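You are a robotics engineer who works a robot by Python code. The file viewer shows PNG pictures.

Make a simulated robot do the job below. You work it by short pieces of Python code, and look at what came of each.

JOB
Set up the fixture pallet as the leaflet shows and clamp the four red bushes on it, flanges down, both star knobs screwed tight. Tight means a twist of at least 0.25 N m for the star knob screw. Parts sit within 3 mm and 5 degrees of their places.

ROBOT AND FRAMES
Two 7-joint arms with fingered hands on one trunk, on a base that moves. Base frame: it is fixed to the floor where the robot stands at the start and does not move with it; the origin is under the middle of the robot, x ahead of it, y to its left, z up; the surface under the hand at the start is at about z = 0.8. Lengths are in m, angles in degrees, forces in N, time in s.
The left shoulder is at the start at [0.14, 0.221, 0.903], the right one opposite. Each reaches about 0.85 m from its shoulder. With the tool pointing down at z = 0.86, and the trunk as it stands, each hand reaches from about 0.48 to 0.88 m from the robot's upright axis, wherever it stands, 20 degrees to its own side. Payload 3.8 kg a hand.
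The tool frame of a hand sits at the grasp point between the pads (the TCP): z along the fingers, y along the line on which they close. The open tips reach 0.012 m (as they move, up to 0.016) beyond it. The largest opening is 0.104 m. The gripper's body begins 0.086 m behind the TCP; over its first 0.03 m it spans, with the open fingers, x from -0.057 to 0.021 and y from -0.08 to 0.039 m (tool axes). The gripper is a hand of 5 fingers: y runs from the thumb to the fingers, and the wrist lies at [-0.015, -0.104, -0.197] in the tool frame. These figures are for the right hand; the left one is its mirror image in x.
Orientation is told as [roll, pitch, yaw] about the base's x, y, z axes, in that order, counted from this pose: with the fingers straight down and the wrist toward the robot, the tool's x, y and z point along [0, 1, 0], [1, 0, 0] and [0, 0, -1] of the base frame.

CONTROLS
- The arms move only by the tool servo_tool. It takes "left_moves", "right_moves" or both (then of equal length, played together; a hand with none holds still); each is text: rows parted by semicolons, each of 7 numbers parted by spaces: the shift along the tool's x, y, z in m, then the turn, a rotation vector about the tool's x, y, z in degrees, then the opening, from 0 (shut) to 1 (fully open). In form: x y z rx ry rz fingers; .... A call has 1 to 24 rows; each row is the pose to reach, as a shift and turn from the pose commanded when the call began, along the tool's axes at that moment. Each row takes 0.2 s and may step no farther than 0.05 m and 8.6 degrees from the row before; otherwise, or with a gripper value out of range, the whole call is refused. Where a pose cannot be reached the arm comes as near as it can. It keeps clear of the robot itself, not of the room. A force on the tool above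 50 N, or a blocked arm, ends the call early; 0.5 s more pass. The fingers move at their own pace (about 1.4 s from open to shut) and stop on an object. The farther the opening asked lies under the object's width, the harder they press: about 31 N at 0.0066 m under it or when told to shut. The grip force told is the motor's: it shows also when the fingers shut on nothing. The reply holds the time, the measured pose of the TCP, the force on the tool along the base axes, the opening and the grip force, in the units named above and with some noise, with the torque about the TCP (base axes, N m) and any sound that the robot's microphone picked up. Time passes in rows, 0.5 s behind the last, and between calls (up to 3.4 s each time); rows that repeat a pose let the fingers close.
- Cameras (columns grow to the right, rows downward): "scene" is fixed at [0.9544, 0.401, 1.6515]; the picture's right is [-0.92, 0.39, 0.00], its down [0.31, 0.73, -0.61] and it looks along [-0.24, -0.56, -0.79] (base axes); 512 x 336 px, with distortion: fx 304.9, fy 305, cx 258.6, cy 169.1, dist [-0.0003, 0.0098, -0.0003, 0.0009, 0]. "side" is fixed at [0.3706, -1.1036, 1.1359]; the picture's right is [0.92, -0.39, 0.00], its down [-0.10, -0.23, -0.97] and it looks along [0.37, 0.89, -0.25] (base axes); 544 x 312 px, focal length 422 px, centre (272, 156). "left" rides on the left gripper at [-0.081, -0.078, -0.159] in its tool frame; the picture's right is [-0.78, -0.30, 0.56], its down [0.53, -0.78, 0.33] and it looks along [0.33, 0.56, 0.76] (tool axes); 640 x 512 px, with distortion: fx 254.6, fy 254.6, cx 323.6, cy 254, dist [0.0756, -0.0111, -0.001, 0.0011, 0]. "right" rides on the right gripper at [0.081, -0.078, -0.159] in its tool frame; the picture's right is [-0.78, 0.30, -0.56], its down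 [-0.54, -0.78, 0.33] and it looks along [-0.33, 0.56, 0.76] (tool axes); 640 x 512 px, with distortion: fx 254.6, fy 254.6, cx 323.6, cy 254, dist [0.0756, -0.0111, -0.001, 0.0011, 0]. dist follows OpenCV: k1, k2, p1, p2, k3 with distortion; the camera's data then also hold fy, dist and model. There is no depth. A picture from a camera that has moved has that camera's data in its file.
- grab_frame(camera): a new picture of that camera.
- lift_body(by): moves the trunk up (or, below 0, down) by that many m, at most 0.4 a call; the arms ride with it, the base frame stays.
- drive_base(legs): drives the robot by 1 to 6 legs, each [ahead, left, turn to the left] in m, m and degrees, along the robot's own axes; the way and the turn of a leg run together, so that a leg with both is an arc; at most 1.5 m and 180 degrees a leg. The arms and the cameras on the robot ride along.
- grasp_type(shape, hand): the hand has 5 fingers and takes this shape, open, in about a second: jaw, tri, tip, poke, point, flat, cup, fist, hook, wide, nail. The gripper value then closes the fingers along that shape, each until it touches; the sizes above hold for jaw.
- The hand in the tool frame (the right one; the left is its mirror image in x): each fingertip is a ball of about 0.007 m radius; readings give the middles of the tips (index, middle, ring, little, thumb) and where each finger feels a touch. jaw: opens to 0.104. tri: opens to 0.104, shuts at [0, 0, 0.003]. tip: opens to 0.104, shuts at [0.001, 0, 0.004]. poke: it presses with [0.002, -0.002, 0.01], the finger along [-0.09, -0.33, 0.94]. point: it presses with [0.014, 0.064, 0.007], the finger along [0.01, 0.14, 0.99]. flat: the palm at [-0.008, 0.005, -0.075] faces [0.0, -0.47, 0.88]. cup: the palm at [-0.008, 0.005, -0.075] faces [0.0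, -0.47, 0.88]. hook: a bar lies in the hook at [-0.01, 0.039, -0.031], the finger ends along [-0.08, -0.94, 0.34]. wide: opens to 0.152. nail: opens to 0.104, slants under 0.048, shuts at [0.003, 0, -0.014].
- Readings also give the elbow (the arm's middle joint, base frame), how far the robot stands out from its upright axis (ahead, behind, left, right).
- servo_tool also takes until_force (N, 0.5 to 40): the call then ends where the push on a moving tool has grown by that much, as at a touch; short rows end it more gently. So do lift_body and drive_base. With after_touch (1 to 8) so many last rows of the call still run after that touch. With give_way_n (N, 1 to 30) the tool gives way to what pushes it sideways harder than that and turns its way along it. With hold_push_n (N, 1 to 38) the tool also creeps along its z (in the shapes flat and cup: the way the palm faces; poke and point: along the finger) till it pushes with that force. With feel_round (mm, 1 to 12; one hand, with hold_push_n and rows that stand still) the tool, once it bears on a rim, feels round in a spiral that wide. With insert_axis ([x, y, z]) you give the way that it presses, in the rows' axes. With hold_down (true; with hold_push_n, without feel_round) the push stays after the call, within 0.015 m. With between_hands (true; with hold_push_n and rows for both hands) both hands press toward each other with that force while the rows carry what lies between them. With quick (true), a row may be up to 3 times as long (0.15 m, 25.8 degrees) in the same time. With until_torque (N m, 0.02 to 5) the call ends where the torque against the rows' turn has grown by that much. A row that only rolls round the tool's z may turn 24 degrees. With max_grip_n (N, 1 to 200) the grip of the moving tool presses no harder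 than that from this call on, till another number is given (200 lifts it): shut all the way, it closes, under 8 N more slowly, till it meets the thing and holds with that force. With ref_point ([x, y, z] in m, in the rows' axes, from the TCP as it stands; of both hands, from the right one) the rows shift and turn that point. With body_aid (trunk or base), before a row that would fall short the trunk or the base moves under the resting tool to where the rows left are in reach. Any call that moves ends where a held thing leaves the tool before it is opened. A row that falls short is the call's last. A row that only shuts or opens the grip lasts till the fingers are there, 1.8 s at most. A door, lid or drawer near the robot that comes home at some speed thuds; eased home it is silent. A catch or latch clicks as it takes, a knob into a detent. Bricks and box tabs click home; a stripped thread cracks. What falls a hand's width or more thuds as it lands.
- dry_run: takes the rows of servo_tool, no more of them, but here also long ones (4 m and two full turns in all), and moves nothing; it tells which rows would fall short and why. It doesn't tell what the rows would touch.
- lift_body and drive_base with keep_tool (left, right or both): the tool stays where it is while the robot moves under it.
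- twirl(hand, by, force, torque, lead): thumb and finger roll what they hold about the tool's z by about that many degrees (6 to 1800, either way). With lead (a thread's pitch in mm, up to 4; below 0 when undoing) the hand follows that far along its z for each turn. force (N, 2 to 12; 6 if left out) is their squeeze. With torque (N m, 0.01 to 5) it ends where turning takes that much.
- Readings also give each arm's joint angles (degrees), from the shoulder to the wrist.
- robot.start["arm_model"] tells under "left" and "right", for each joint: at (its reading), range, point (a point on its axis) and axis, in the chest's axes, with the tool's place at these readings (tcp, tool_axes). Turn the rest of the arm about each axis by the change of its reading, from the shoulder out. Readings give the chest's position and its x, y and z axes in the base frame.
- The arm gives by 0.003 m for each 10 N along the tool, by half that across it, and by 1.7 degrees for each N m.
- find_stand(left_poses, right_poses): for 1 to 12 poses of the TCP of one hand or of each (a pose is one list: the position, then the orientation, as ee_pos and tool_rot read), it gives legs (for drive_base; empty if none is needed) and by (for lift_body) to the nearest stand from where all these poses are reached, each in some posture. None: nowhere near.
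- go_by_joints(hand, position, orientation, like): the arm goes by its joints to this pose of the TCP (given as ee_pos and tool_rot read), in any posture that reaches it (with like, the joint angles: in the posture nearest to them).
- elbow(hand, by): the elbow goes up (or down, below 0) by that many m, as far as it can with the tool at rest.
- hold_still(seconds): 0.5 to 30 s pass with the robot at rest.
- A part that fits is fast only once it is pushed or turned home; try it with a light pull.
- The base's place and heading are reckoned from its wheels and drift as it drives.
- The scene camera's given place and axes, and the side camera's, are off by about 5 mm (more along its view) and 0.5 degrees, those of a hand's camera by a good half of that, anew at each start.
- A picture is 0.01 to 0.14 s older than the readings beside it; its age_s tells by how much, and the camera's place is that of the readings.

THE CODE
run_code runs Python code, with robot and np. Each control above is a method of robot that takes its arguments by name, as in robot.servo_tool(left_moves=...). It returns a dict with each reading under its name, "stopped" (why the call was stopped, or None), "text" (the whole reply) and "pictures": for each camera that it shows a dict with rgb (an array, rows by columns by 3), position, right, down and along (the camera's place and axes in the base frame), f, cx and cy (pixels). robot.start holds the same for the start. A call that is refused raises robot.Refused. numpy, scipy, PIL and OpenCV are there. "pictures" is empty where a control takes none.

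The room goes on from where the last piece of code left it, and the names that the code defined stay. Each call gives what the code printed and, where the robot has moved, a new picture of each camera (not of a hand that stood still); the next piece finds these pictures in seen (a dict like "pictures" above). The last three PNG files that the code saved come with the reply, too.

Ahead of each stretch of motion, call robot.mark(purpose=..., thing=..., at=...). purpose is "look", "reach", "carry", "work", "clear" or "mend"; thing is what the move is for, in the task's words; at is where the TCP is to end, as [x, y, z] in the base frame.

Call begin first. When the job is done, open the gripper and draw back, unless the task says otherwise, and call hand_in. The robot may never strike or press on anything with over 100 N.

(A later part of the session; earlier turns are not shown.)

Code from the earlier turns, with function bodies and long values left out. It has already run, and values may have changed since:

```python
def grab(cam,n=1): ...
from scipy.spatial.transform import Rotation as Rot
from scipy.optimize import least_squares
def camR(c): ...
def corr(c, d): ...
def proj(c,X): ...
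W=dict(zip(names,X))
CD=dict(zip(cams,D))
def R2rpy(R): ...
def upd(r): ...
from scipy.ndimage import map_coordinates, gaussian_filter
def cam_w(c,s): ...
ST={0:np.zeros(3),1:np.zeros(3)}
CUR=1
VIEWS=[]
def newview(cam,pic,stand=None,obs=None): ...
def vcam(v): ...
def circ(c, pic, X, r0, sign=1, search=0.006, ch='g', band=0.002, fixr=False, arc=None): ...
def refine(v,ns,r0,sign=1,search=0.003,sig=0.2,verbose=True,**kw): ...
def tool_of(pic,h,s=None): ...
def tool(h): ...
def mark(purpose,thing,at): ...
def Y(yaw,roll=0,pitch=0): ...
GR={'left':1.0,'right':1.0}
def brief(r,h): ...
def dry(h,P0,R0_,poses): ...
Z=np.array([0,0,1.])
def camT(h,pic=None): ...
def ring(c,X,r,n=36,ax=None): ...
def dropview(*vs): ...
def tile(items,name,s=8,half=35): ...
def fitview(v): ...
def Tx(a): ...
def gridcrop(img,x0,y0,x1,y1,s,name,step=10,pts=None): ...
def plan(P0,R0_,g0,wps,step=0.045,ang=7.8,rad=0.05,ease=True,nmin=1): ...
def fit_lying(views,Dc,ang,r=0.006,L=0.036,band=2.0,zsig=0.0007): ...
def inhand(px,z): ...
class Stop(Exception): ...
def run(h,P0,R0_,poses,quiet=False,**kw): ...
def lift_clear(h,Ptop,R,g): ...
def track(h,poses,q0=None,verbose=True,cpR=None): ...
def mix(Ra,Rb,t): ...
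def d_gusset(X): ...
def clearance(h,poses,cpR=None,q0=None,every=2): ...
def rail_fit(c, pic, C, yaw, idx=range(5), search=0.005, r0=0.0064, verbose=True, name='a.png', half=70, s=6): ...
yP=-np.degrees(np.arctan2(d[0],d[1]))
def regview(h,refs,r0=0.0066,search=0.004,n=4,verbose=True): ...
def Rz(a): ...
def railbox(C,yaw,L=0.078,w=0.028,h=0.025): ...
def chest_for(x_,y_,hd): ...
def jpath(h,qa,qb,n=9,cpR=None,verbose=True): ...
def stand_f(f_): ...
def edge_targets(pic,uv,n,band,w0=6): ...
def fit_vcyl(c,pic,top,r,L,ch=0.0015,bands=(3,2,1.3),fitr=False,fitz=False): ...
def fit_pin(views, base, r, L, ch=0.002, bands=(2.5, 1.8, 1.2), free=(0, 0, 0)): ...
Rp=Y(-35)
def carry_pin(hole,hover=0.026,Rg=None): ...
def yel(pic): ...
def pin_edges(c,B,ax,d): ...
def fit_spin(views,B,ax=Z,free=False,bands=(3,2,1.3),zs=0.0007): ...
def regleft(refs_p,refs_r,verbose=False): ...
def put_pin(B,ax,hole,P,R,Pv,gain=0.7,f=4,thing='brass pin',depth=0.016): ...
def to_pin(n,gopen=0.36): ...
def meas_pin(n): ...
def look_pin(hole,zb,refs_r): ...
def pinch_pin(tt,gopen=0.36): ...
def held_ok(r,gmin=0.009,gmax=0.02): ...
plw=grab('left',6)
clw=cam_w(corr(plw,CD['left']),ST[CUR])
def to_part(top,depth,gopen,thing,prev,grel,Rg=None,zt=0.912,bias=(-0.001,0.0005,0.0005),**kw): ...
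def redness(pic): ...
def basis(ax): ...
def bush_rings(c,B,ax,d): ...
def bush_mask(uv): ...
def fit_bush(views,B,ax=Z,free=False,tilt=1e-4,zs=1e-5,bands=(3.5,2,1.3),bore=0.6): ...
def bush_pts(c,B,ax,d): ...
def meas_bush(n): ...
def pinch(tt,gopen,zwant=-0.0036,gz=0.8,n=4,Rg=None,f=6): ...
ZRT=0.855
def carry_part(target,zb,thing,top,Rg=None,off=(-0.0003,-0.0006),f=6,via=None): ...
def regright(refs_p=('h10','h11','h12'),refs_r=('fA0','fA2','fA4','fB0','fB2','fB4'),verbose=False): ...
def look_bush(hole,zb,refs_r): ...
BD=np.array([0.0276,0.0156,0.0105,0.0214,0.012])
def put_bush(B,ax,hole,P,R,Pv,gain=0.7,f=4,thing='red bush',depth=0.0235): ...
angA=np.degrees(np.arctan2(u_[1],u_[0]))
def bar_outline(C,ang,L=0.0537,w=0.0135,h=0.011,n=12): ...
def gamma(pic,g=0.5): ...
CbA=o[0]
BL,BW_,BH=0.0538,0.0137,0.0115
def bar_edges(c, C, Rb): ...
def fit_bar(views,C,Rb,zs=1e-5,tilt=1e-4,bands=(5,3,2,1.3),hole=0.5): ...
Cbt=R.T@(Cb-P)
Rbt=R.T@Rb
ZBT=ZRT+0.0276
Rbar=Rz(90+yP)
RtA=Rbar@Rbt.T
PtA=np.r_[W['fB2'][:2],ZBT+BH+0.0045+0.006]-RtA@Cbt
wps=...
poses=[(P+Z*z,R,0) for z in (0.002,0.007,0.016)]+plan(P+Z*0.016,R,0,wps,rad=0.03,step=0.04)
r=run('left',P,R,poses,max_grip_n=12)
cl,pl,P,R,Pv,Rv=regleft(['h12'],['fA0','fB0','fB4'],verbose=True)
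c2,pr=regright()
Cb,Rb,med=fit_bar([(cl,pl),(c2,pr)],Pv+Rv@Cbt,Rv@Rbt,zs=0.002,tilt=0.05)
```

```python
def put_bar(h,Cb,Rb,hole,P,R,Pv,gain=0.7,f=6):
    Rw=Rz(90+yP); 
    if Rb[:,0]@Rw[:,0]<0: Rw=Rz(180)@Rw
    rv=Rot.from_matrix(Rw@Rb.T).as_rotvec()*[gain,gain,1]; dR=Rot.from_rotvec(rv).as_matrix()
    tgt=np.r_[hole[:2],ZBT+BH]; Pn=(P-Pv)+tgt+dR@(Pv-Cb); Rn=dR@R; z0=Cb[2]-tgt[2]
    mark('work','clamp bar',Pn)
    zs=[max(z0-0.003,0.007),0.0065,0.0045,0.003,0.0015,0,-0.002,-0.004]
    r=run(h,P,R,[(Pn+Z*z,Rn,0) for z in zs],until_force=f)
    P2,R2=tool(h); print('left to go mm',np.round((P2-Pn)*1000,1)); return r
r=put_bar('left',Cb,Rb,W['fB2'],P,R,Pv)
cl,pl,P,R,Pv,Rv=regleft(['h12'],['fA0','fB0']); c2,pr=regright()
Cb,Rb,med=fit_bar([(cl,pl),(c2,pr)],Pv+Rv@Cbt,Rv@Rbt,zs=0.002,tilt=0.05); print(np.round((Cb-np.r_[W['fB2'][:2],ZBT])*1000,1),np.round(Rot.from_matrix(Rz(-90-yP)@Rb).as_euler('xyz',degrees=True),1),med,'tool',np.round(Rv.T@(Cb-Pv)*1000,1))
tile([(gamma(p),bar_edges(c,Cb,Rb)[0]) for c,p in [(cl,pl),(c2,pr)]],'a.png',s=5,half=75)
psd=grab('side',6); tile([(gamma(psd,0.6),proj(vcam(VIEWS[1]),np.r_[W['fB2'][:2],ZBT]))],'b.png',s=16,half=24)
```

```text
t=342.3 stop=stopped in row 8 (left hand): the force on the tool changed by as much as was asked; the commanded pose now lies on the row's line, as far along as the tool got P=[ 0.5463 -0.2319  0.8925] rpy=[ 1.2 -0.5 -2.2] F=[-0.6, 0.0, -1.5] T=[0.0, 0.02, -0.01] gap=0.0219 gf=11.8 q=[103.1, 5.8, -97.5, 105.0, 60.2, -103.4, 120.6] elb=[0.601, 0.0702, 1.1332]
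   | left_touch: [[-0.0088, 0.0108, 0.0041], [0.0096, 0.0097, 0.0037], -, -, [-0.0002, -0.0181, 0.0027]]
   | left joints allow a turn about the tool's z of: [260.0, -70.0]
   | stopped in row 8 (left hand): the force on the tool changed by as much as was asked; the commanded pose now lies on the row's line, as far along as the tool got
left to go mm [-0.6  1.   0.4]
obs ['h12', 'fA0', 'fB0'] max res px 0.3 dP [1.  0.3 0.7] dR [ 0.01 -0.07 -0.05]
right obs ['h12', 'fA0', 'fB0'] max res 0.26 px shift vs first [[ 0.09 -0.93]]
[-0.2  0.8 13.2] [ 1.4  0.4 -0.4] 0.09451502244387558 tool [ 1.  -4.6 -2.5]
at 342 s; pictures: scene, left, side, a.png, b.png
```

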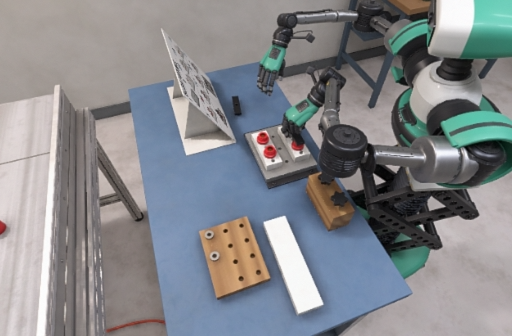

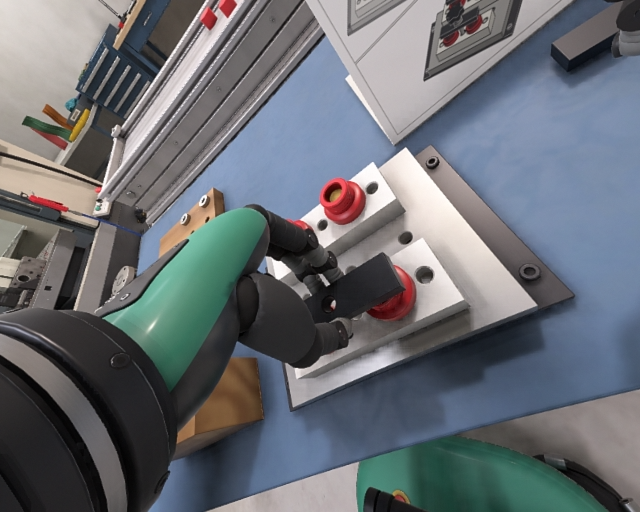

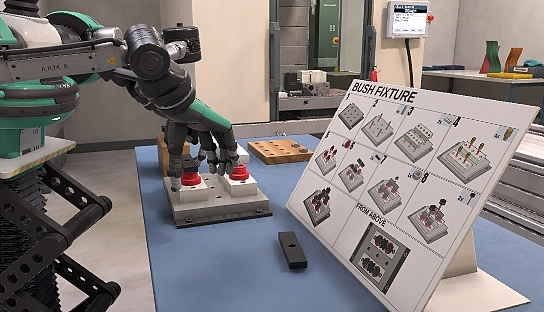

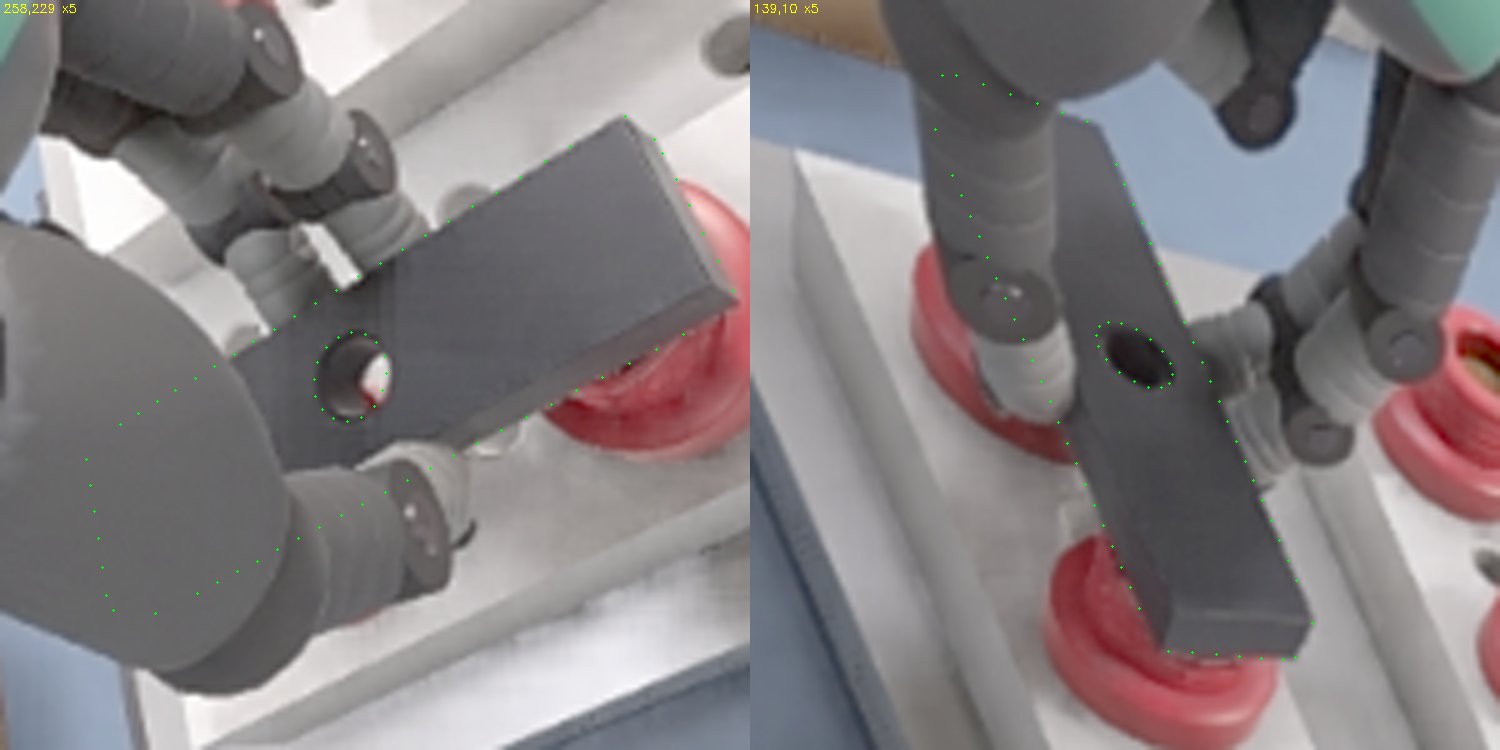

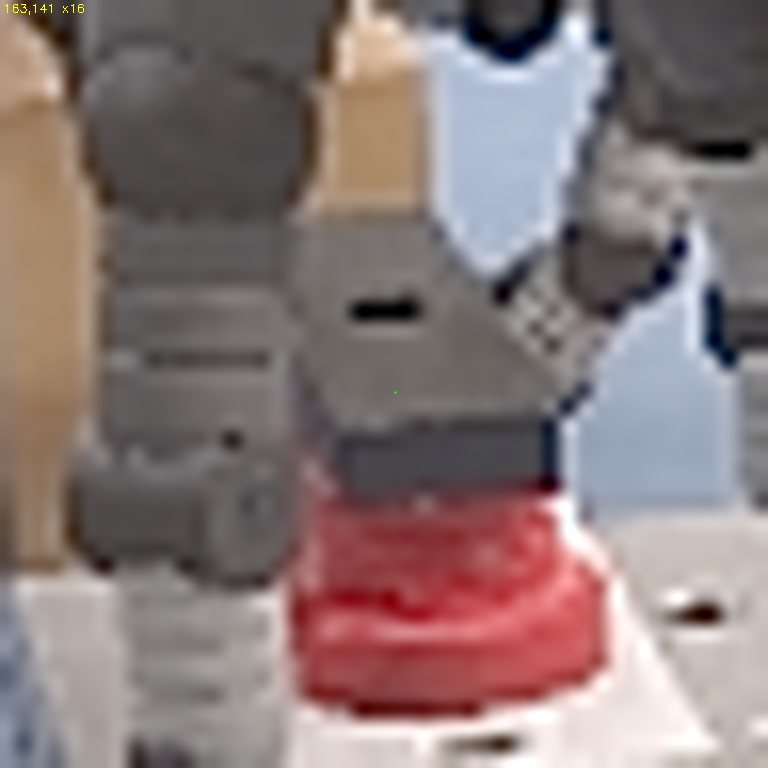

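```python
WA={}
for n in ['w0','w1']:
    o=circ(clw,plw,np.r_[W[n][:2]-[0.002,0],0.8305],0.013,-1,search=0.004,ch='b'); WA[n]=o[0]; print(n,np.round(o[0],4),o[1:])
P,R=tool('left'); Phw=WA['w0']+Z*0.022+Rp@[0.003,0.0015,0]
wps=[(np.r_[P[:2],0.93],R,0.45),(np.array([0.75,-0.11,0.925]),mix(R,Rp,0.7),0.5),(Phw+np.array([-0.01,-0.005,0.03]),Rp,0.5),(Phw,Rp,0.5)]
poses=[(P,R,0.42),(P+Z*0.002,R,0.45)]+plan(P+Z*0.002,R,0.45,wps,rad=0.03)
txt=dry('left',P,R,poses); print(txt[:100])
if 'every row' in txt:
    mark('clear','clamp bar',np.r_[P[:2],0.93]); mark('reach','washer',Phw-Z*0.03)
    r=run('left',P,R,poses)
    c2,pr=regright(verbose=True)
    Cb,Rb,med=fit_bar([(c2,pr)],np.r_[W['fB2'][:2],ZBT+0.012],Rz(90+yP),zs=0.002,tilt=0.02); print(np.round((Cb-np.r_[W['fB2'][:2],ZBT])*1000,1),np.round(Rot.from_matrix(Rz(-90-yP)@Rb).as_euler('xyz',degrees=True),1),med)
    tile([(gamma(pr),bar_edges(c2,Cb,Rb)[0])],'a.png',s=6,half=75)
```

```text
w0 [ 0.9334 -0.0136  0.8305] (np.float64(0.013293973954760131), np.float64(0.12965359484697994), np.float64(1.0))
w1 [0.9394 0.0547 0.8305] (np.float64(0.013124169282874028), np.float64(0.0644379314057638), np.float64(1.0))
every row is in reach
left fingertips at the last pose, as now bent (base frame): [[0.943, -0.021, 0
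t=347.0 stop=None P=[ 0.9379 -0.0114  0.8544] rpy=[  0.4   0.  -34.6] F=[0.6, 0.3, 0.9] T=[0.02, 0.0, -0.03] gap=0.0514 gf=0.1 q=[97.9, 48.3, -99.1, 70.2, 80.6, -44.0, 18.9] elb=[0.6184, 0.2807, 1.1105]
   | left joints allow a turn about the tool's z of: [50.0, -100.0]
right h10 [ 3.71 -1.51] r 7.00 med 0.30 ok 0.62 False
right h11 [-3.11 -2.  ] r 5.92 med 0.18 ok 0.62 False
right h12 [-0.55  0.83] r 6.19 med 0.19 ok 1.00 False
right fA0 [-0.65  0.98] r 6.00 med 0.13 ok 1.00 True
right fA2 [-0.87  1.33] r 5.77 med 0.14 ok 0.98 True
right fA4 [ 1.58 -2.26] r 9.74 med 0.20 ok 0.48 False
right fB0 [-0.54  0.43] r 6.18 med 0.10 ok 0.98 True
right fB2 [ 1.25 -0.48] r 7.86 med 0.15 ok 0.62 False
right fB4 [2.26 1.76] r 7.26 med 0.28 ok 0.50 False
right obs ['fA0', 'fA2', 'fB0'] max res 0.28 px shift vs first [[ 0.21 -0.99]]
[ 0.5  1.7 12.2] [ 0.2  0.2 -0.3] 0.09382545965440872
at 347 s; pictures: scene, left, side, a.png
```

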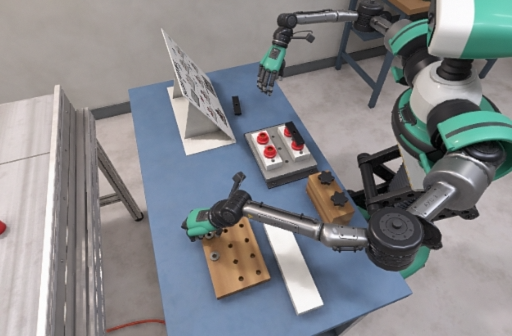

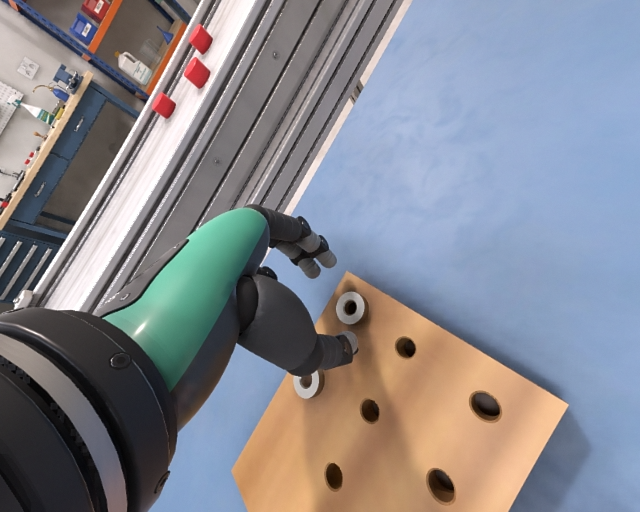

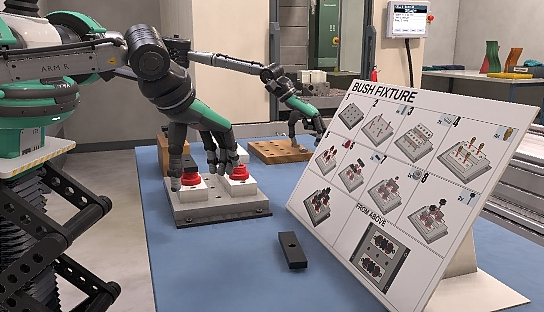

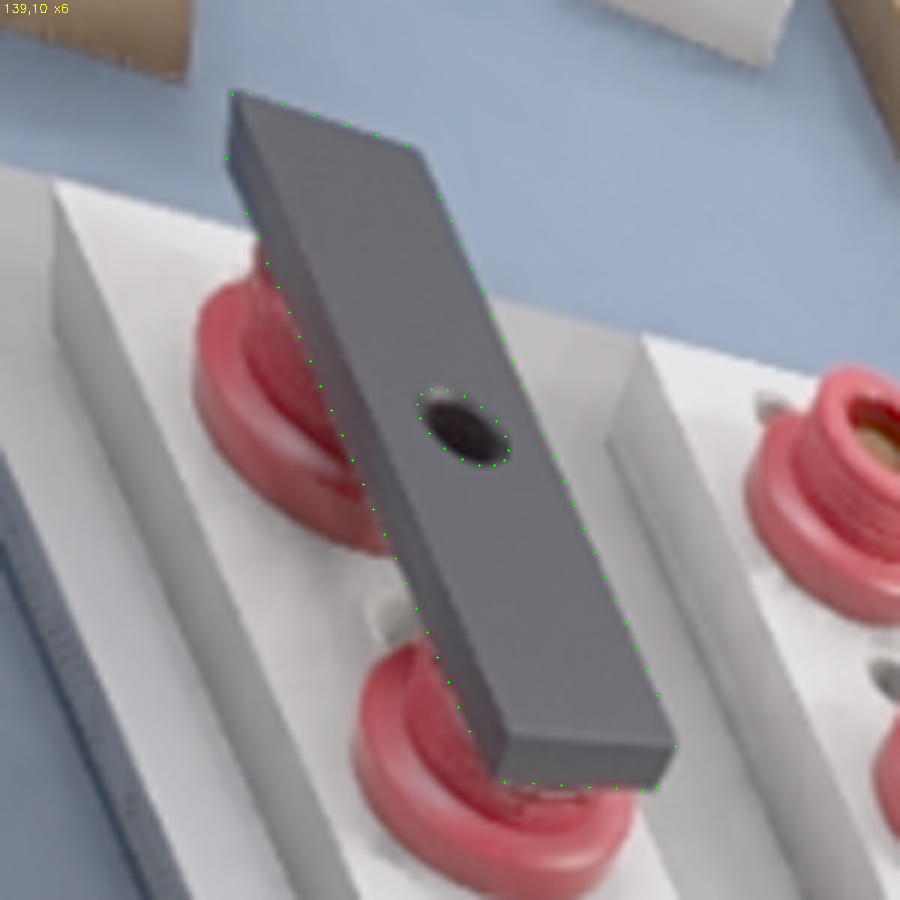

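```python
CbB=np.r_[W['barB'][:2],0.816]; RbB=Y(-14); PhB=CbB+Z*0.03+RbB@[0,0.0025,0]
P,R=tool('right')
poses=plan(P,R,1.0,[(PhB+np.array([-0.02,0.008,0.03]),RbB,0.55),(PhB,RbB,0.45)],rad=0.03,step=0.04)
txt=dry('right',P,R,poses+[(PhB-Z*0.03,RbB,0.4)]); print(txt[:100]); o_=clearance('right',poses,every=3)
if 'every row' in txt:
    mark('reach','clamp bar',PhB-Z*0.03)
    r=upd(robot.grasp_type(shape='tri',hand='right')); GR['right']=1.0
    r=run('right',P,R,poses,max_grip_n=12)
    P,R=tool('right'); pr=grab('right',6); c2=cam_w(corr(pr,CD['right']),ST[CUR])
    Cb,Rb,med=fit_bar([(c2,pr)],CbB,Rz(76),bands=(7,5,3,2,1.3)); print(np.round(Cb,4),np.round(Rot.from_matrix(Rb).as_euler('xyz',degrees=True),1),med)
    tile([(gamma(pr),bar_edges(c2,Cb,Rb)[0])],'a.png',s=6,half=75)
```

```text
every row is in reach
right fingertips at the last pose, as now bent (base frame): [[0.701, -0.537, 
0 [ 0.522 -0.458  0.925] [ 78  74 -64 101 107 -66 -38] e 0.000 leaf hand 0.213 arm 0.387 gus 0.254 zmin 0.995 wr [ 0.44 -0.53  1.12] el [ 0.12 -0.49  1.09]
3 [ 0.569 -0.488  0.904] [ 78  69 -67  96  92 -58 -15] e 0.000 leaf hand 0.170 arm 0.353 gus 0.234 zmin 0.974 wr [ 0.47 -0.53  1.1 ] el [ 0.14 -0.49  1.08]
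6 [ 0.617 -0.519  0.881] [ 80  61 -70  89  74 -56  11] e 0.000 leaf hand 0.119 arm 0.307 gus 0.190 zmin 0.951 wr [ 0.51 -0.52  1.08] el [ 0.18 -0.49  1.07]
9 [ 0.648 -0.535  0.849] [ 79  53 -71  79  69 -53  14] e 0.000 leaf hand 0.075 arm 0.264 gus 0.176 zmin 0.919 wr [ 0.54 -0.52  1.05] el [ 0.22 -0.48  1.06]
10 [ 0.65  -0.535  0.846] [ 79  53 -72  78  69 -52  14] e 0.000 leaf hand 0.072 arm 0.261 gus 0.176 zmin 0.916 wr [ 0.54 -0.52  1.04] el [ 0.22 -0.48  1.06]
t=350.6 stop=None P=[ 0.6505 -0.5364  0.846 ] rpy=[ -0.3   0.1 -14.2] F=[-0.3, 0.1, -0.4] T=[0.01, -0.02, 0.02] gap=0.061 gf=0.0 q=[79.2, 52.7, -72.0, 77.6, 69.1, -52.7, 14.1] elb=[0.2237, -0.4787, 1.0558]
   | right joints allow a turn about the tool's z of: [110.0, -60.0]
[ 0.6478 -0.5358  0.816 ] [ 0.  -0.  76.1] 0.09174759168223046
at 351 s; pictures: scene, right, side, a.png
```

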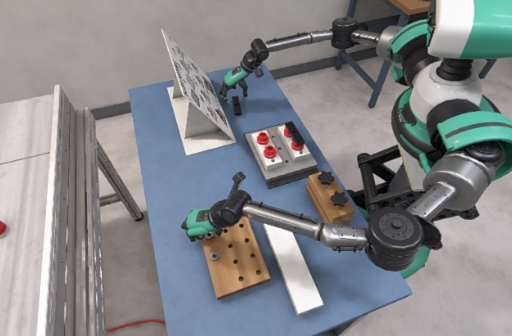

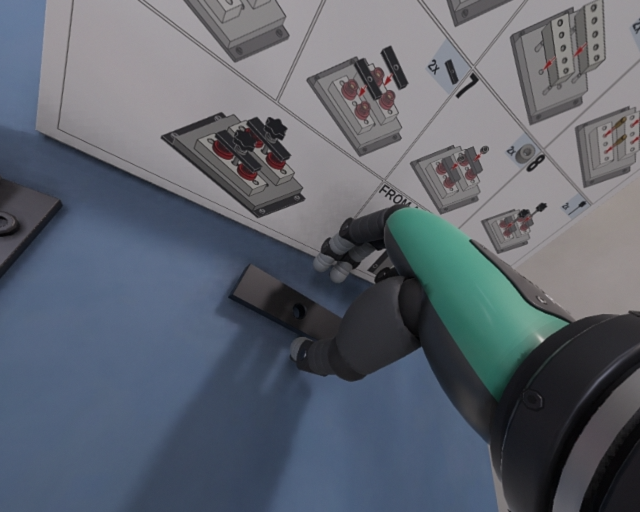

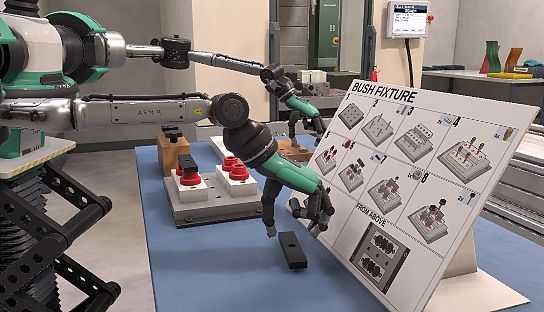

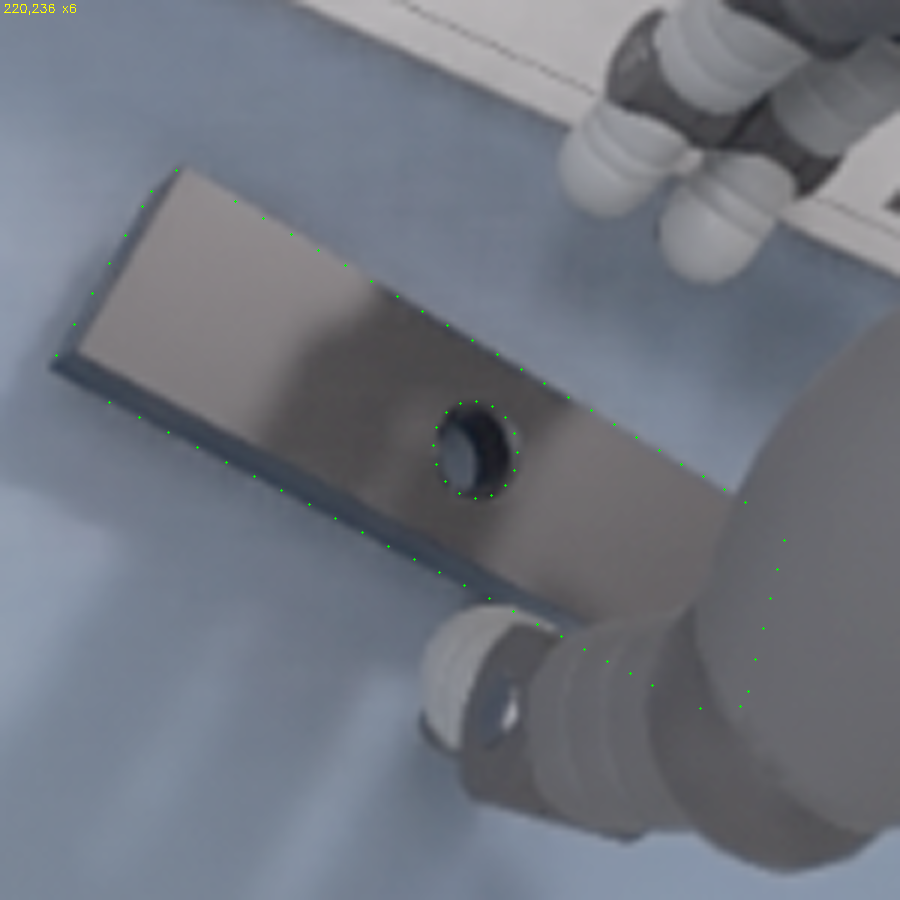

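```python
CbB=Cb.copy(); RbB=Y(-13.9); PgB=np.r_[CbB[:2],0.8148]+RbB@[0,0.003,0]
mark('reach','clamp bar',PgB)
r=run('right',P,R,[(PgB+Z*z,RbB,0.42) for z in (0.026,0.018,0.010,0.004,0.001,0)],max_grip_n=12)
P,R=tool('right'); print(np.round((P-PgB)*1000,1))
if abs(P[2]-PgB[2])<0.0016 and np.linalg.norm((P-PgB)[:2])<0.004:
    r=run('right',P,R,[(P,R,0.0)]*6,max_grip_n=12)
else:
    r=run('right',P,R,[(PgB,RbB,0.4)]+[(PgB,RbB,0.0)]*6,max_grip_n=12)
print(r['right_fingertips'])
P,R=tool('right'); pr=grab('right',6); c2=cam_w(corr(pr,CD['right']),ST[CUR])
Cb,Rb,med=fit_bar([(c2,pr)],CbB,Rz(76),bands=(6,4,3,2,1.3)); print(np.round(Cb,4),np.round(Rot.from_matrix(Rb).as_euler('xyz',degrees=True),1),med)
Cbt=R.T@(Cb-P); Rbt=R.T@Rb; print(np.round(Cbt*1000,1))
tile([(gamma(pr),bar_edges(c2,Cb,Rb)[0])],'a.png',s=6,half=75)
```

```text
t=352.3 stop=None P=[ 0.649  -0.535   0.8141] rpy=[  0.3   0.2 -13.7] F=[0.0, 0.5, -0.2] T=[0.0, 0.0, 0.02] gap=0.0434 gf=0.1 q=[76.0, 51.8, -72.2, 75.7, 68.7, -48.9, 13.0] elb=[0.2252, -0.4753, 1.0454]
   | right joints allow a turn about the tool's z of: [110.0, -60.0]
[-1.6  1.6 -0.7]
t=354.7 stop=None P=[ 0.649  -0.5348  0.814 ] rpy=[  0.3   0.1 -13.7] F=[-1.1, -0.1, -1.0] T=[0.02, 0.01, 0.0] gap=0.0229 gf=11.9 q=[76.0, 51.8, -72.2, 75.7, 68.8, -48.9, 13.0] elb=[0.2252, -0.4753, 1.0454]
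   | left_mean force: [0.15, -0.23, 0.0]
   | right_mean force: [-0.32, 0.22, 0.06]
   | right_touch: [[0.0088, 0.0123, 0.0039], [-0.0092, 0.0119, 0.0038], -, -, [-0.0006, -0.0156, 0.003]]
   | right joints allow a turn about the tool's z of: [110.0, -60.0]
[[0.0094, 0.0167, 0.0043], [-0.0093, 0.017, 0.0047], [-0.0256, -0.0059, -0.0642], [-0.0358, -0.0072, -0.0692], [-0.0001, -0.0212, 0.0035]]
[ 0.6478 -0.5355  0.816 ] [-0.  -0.  76.4] 0.0
[-1. -1. -2.]
at 355 s; pictures: scene, right, side, a.png
```

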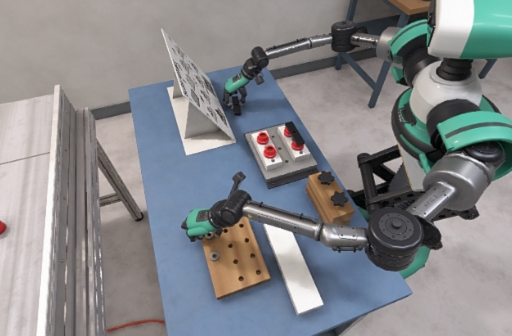

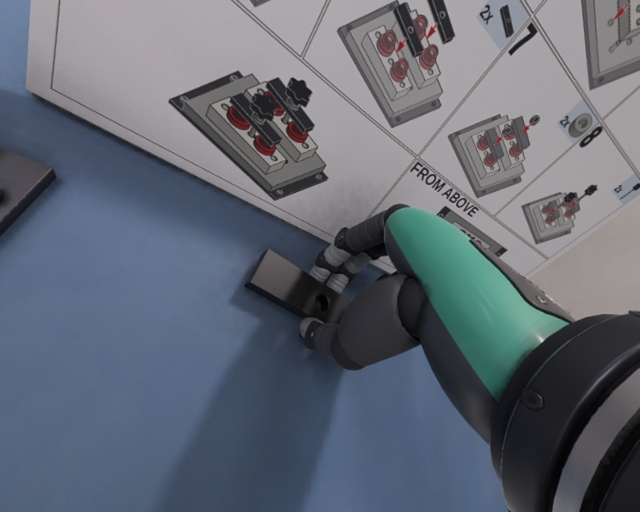

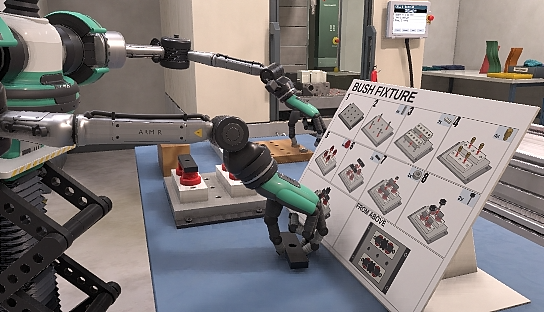

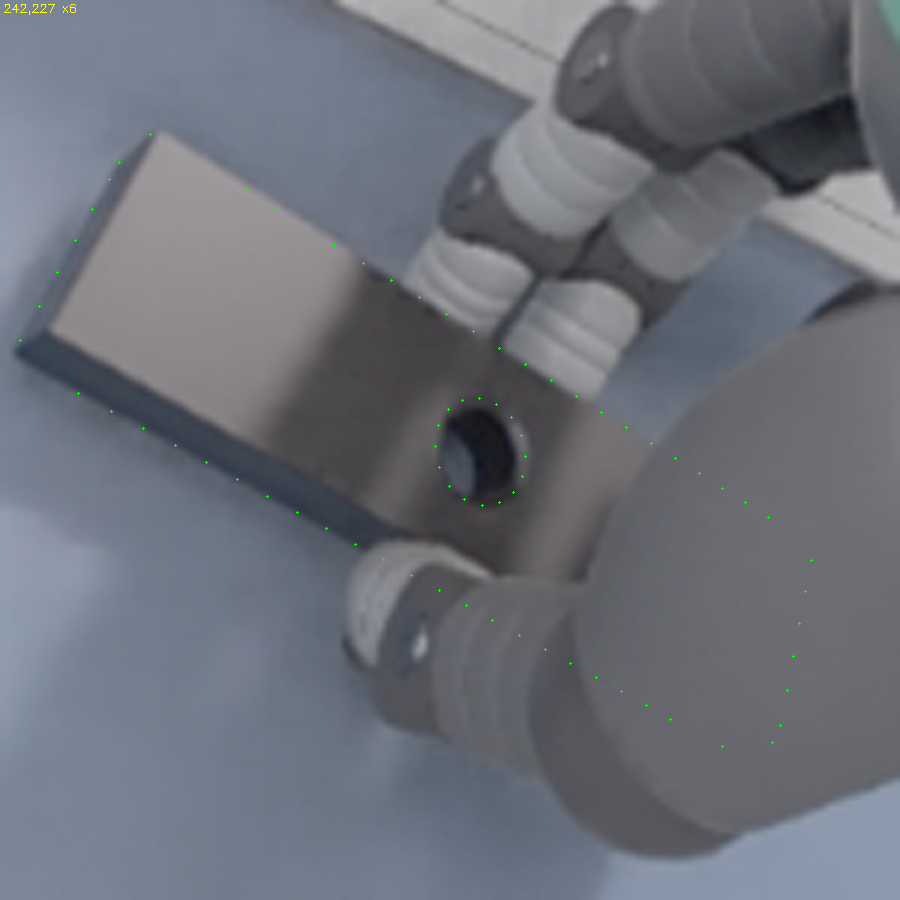

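```python
Rbar=Rz(90+yP); RtA=Rbar@Rbt.T; PtA=np.r_[W['fA2'][:2],ZBT+BH+0.0045+0.006]-RtA@Cbt; print(R2rpy(RtA),PtA)
wps=[(np.r_[P[:2],0.885],R,0),(np.array([0.645,-0.40,0.92]),mix(R,RtA,0.7),0),(PtA+np.array([0,-0.012,0.018]),RtA,0),(PtA,RtA,0)]
poses=[(P+Z*z,R,0) for z in (0.002,0.007,0.016)]+plan(P+Z*0.016,R,0,wps,rad=0.03,step=0.04)
txt=dry('right',P,R,poses); print(len(poses),txt[:120]); o_=clearance('right',poses,every=4)
if 'every row' in txt:
    mark('carry','clamp bar',PtA); r=run('right',P,R,poses,max_grip_n=12)
    p=grab('right',6); v=newview('right',p); refine(v,['h10','h11','h12'],0.0066,search=0.004); refine(v,['fA4','fB0','fB4','fA2'],0.0062,search=0.004); fitview(v); c=vcam(v); dropview(v)
    P,R=tool_of(p,'right'); ct_=camT('right'); Rv=camR(c)@camR(ct_).T; Pv=c['position']-Rv@ct_['position']; print(list(v['obs']),np.round((Pv-P)*1000,1))
    Cb,Rb,med=fit_bar([(c,p)],Pv+Rv@Cbt,Rv@Rbt,zs=0.0005,tilt=0.02); print(np.round((Cb-np.r_[W['fA2'][:2],ZBT])*1000,1),np.round(Rot.from_matrix(Rz(-90-yP)@Rb).as_euler('xyz',degrees=True),1),med,'tool',np.round(Rv.T@(Cb-Pv)*1000,1))
    Cn_,Rn_,med=fit_bar([(c,p)],np.r_[W['fB2'][:2],ZBT+0.012],Rbar,zs=0.001,tilt=0.01); print('near bar',np.round((Cn_-np.r_[W['fB2'][:2],ZBT])*1000,1),np.round(Rot.from_matrix(Rz(-90-yP)@Rn_).as_euler('xyz',degrees=True),1),med)
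    tile([(gamma(p),np.vstack([bar_edges(c,Cb,Rb)[0],bar_edges(c,Cn_,Rn_)[0],bush_pts(c,np.r_[W['fA3'][:2],ZRT],Z,BD)]))],'a.png',s=3,half=180)
```

```text
[ 0.3269  0.127  -3.7495] [ 0.6477 -0.2367  0.9026]
15 every row is in reach
right fingertips at the last pose, as now bent (base frame): [[0.667, -0.226, 0.899], [0.666, -0.2
0 [ 0.649 -0.535  0.816] [ 76  52 -72  76  69 -49  13] e 0.000 leaf hand 0.061 arm 0.246 gus 0.184 zmin 0.886 wr [ 0.54 -0.53  1.01] el [ 0.22 -0.48  1.05]
4 [ 0.649 -0.523  0.884] [ 82  54 -70  82  70 -57  15] e 0.000 leaf hand 0.092 arm 0.281 gus 0.163 zmin 0.954 wr [ 0.54 -0.51  1.08] el [ 0.22 -0.48  1.07]
8 [ 0.645 -0.374  0.92 ] [ 84  52 -71 103  64 -66  32] e 0.000 leaf hand 0.121 arm 0.309 gus 0.159 zmin 0.990 wr [ 0.54 -0.38  1.12] el [ 0.23 -0.48  1.07]
12 [ 0.648 -0.247  0.914] [ 85  40 -75 111  54 -73  48] e 0.000 leaf hand 0.138 arm 0.320 gus 0.203 zmin 0.984 wr [ 0.54 -0.26  1.11] el [ 0.28 -0.45  1.06]
14 [ 0.648 -0.237  0.903] [ 84  39 -76 111  52 -73  50] e 0.000 leaf hand 0.137 arm 0.318 gus 0.210 zmin 0.972 wr [ 0.54 -0.25  1.1 ] el [ 0.29 -0.45  1.06]
t=358.2 stop=None P=[ 0.6491 -0.238   0.9038] rpy=[ 0.2  0.  -4. ] F=[0.0, 0.2, -2.6] T=[-0.04, -0.02, -0.01] gap=0.0228 gf=11.8 q=[83.4, 38.6, -75.3, 110.6, 52.1, -73.3, 49.6] elb=[0.2906, -0.4445, 1.0597]
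   | right_touch: [[0.0088, 0.0117, 0.004], [-0.0098, 0.0118, 0.0034], -, -, [-0.0001, -0.0166, 0.0038]]
   | right joints allow a turn about the tool's z of: [140.0, -190.0]
right h10 [-0.53  0.29] r 6.88 med 0.05 ok 1.00 True
right h11 [-0.98  0.27] r 6.39 med 0.13 ok 1.00 True
right h12 [-0.81  0.13] r 6.54 med 0.12 ok 1.00 True
right fA4 [-0.86  0.92] r 6.60 med 0.14 ok 1.00 True
right fB0 [ 3.91 -2.96] r 6.53 med 0.63 ok 0.83 False
right fB4 [-0.47  0.91] r 6.82 med 0.13 ok 1.00 True
right fA2 [-0.69  0.84] r 6.28 med 0.10 ok 0.67 False
['h10', 'h11', 'h12', 'fA4', 'fB4'] [ 0.7 -0.5 -0.1]
[ 1.9 -1.7 23.2] [-0.1  0.2 -0.2] 0.003548624959971847 tool [-0.9 -1.2 -2.1]
near bar [-1.1 -1.  11.5] [-0.  -0.3 -0.2] 0.00022982721875699065
at 358 s; pictures: scene, right, side, a.png
```

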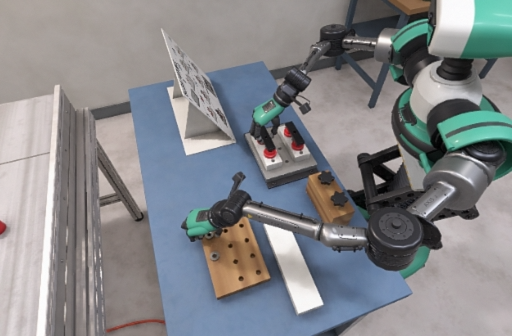

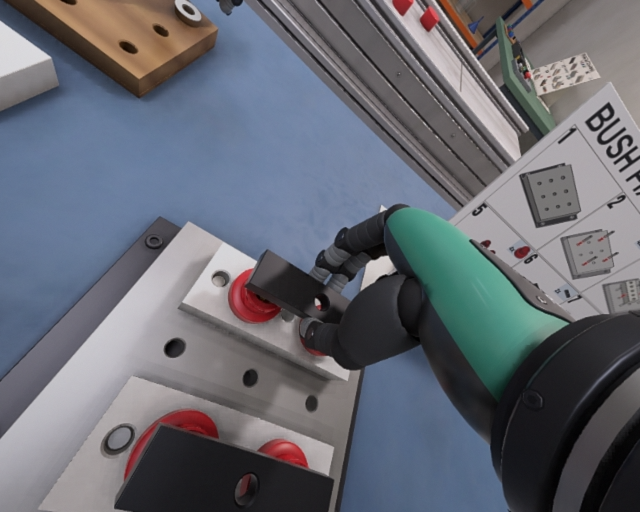

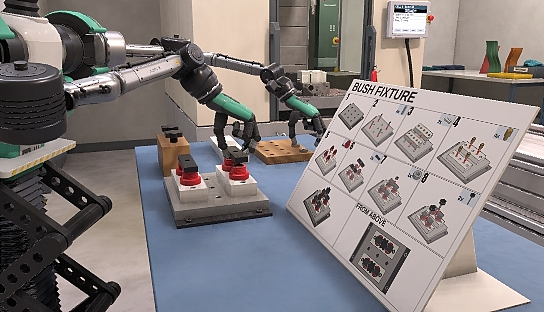

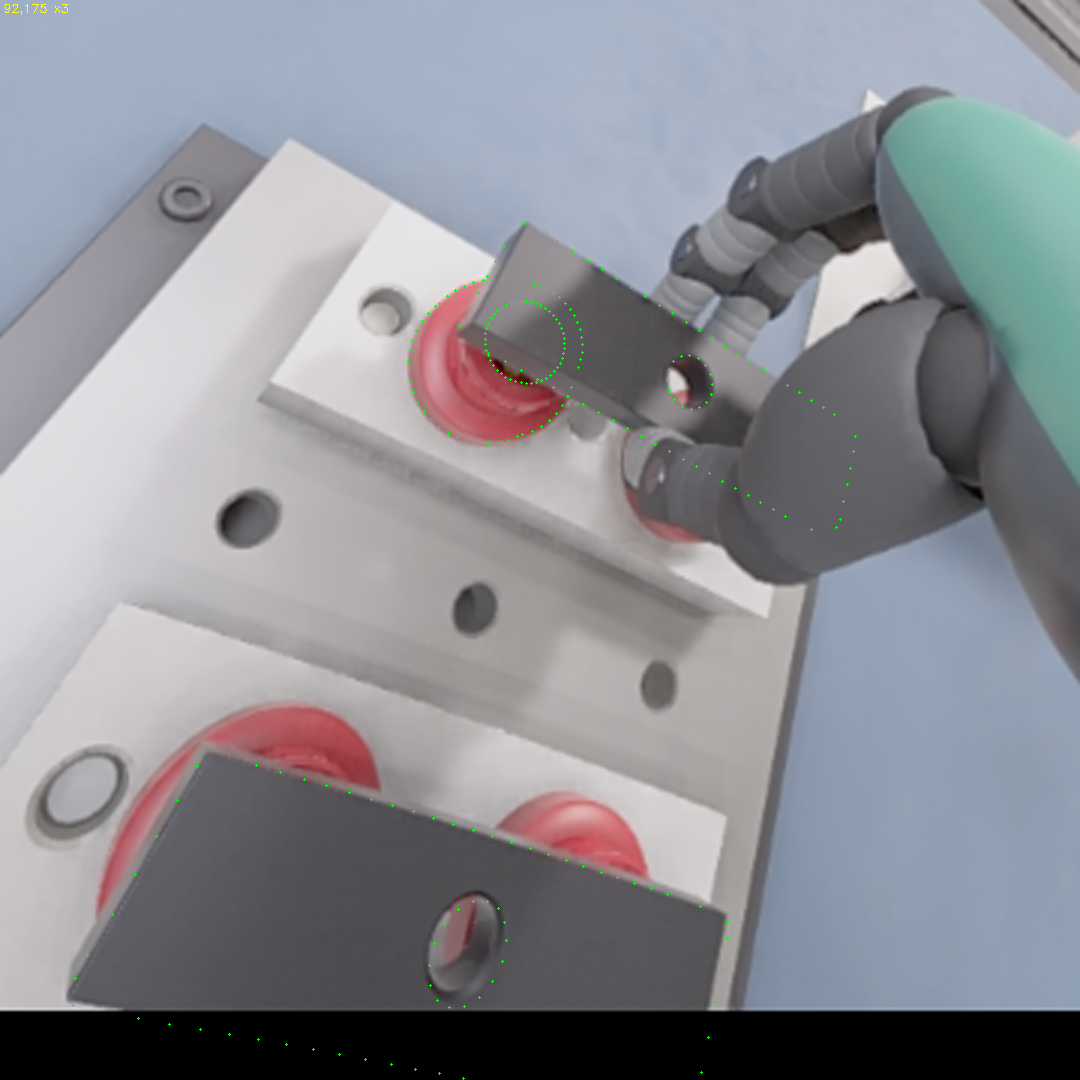

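```python
r=put_bar('right',Cb,Rb,W['fA2'],P,R,Pv)
p=grab('right',6); v=newview('right',p); refine(v,['h10','h11','h12'],0.0066,search=0.004,verbose=False); refine(v,['fA4','fB4'],0.0062,search=0.004,verbose=False); fitview(v); c=vcam(v); dropview(v)
P,R=tool_of(p,'right'); Rv=camR(c)@camR(ct_).T; Pv=c['position']-Rv@ct_['position']; print(list(v['obs']),np.round((Pv-P)*1000,1))
Cb,Rb,med=fit_bar([(c,p)],Pv+Rv@Cbt,Rv@Rbt,zs=0.0005,tilt=0.02); print(np.round((Cb-np.r_[W['fA2'][:2],ZBT])*1000,1),np.round(Rot.from_matrix(Rz(-90-yP)@Rb).as_euler('xyz',degrees=True),1),med,'tool',np.round(Rv.T@(Cb-Pv)*1000,1))
psd=grab('side',6); tile([(gamma(psd,0.6),proj(vcam(VIEWS[1]),np.r_[(W['fB2']+W['fA2'])[:2]/2,ZBT]))],'b.png',s=12,half=45)
```

```text
t=360.3 stop=stopped in row 8 (right hand): the force on the tool changed by as much as was asked; the commanded pose now lies on the row's line, as far along as the tool got P=[ 0.6469 -0.2376  0.8923] rpy=[ 0.2  0.2 -3.5] F=[0.3, -0.2, -0.8] T=[-0.01, -0.04, 0.03] gap=0.0228 gf=11.9 q=[83.4, 38.9, -77.0, 111.0, 51.5, -71.8, 50.2] elb=[0.2879, -0.4506, 1.0554]
   | right_touch: [[0.0093, 0.0123, 0.0042], [-0.0089, 0.0123, 0.0046], -, -, [-0.0008, -0.016, 0.0031]]
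   | right joints allow a turn about the tool's z of: [140.0, -190.0]
   | stopped in row 8 (right hand): the force on the tool changed by as much as was asked; the commanded pose now lies on the row's line, as far along as the tool got
left to go mm [-0.3 -1.3  0.2]
['h10', 'h12', 'fA4', 'fB4'] [ 1.   1.7 -0.1]
[-0.1  0.7 11.8] [-0.1 -0.4  0.4] 0.00022746425459042215 tool [-1.1 -1.3 -2.2]
at 360 s; pictures: scene, right, side, b.png
```

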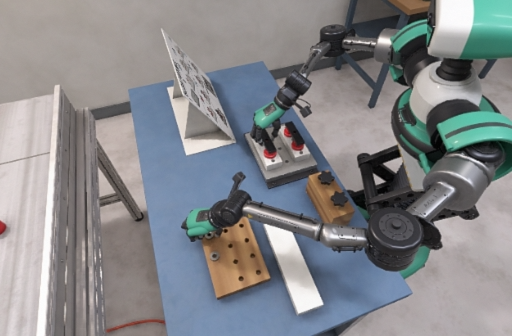

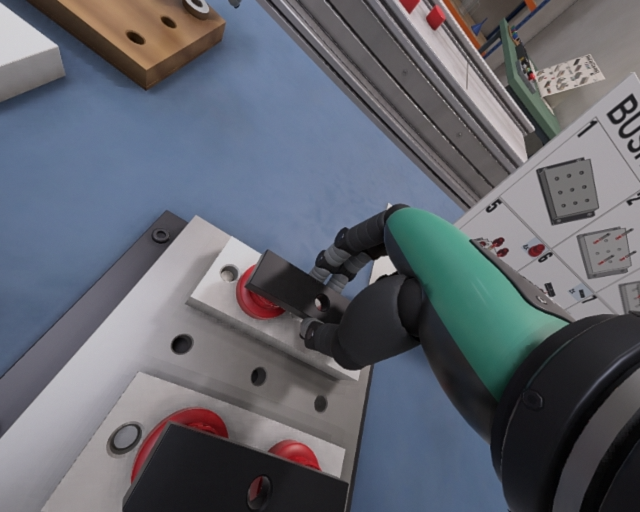

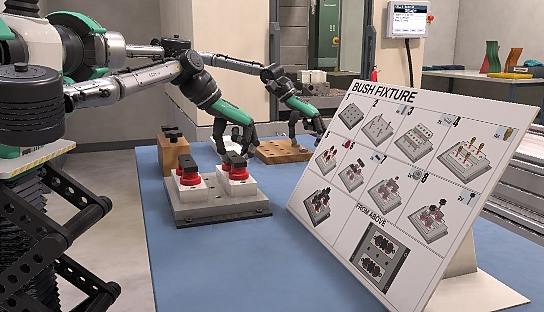

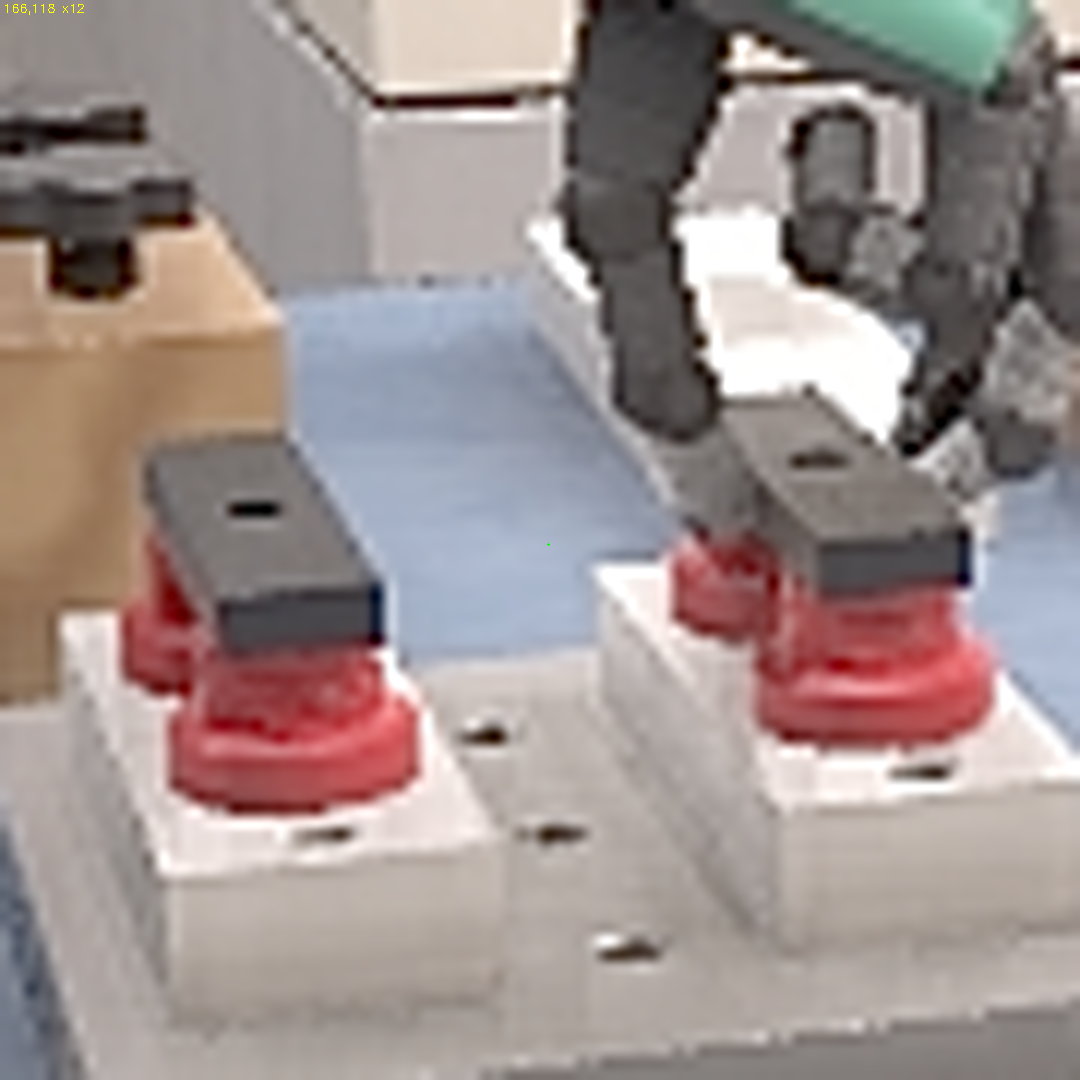

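```python
Ppark=np.array([0.53,-0.445,0.95]); Rpark=Y(43)
P,R=tool('right')
poses=[(P,R,0.42),(P+Z*0.002,R,0.45)]+plan(P+Z*0.002,R,0.45,[(np.r_[P[:2],0.93],R,0.45),(np.array([0.61,-0.33,0.945]),Y(10),0.5),(Ppark,Rpark,0.5)],rad=0.03)
txt=dry('right',P,R,poses); print(txt[:100])
if 'every row' in txt:
    mark('clear','clamp bar',Ppark); r=run('right',P,R,poses)
    mark('reach','washer',WA['w0']-Z*0.02)
    r=upd(robot.grasp_type(shape='nail',hand='left')); GR['left']=1.0; brief(r,'left'); print(r['left_fingertips'])
```

```text
every row is in reach
right fingertips at the last pose, as now bent (base frame): [[0.538, -0.422, 
t=364.2 stop=None P=[ 0.5298 -0.4433  0.9487] rpy=[ 0.1 -0.4 43.2] F=[0.2, -0.9, -1.0] T=[-0.02, 0.03, 0.04] gap=0.0508 gf=0.0 q=[79.0, 69.1, -60.5, 97.1, 109.9, -73.6, -45.0] elb=[0.1444, -0.4902, 1.0882]
   | right joints allow a turn about the tool's z of: [210.0, -130.0]
t=365.1 stop=None P=[ 0.9386 -0.0115  0.8548] rpy=[  0.5  -0.2 -34.5] F=[-0.3, 0.4, 0.5] T=[-0.02, 0.0, 0.0] gap=0.0968 gf=0.1 q=[98.0, 48.3, -99.0, 70.2, 80.5, -44.1, 19.0] elb=[0.6214, 0.28, 1.1059]
[[-0.0004, 0.058, 0.0023], [0.0095, -0.0041, -0.0433], [0.0241, -0.0077, -0.0548], [0.0363, -0.0081, -0.0629], [0.0007, -0.0592, 0.0019]]
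at 365 s; pictures: scene, right, left, side
```

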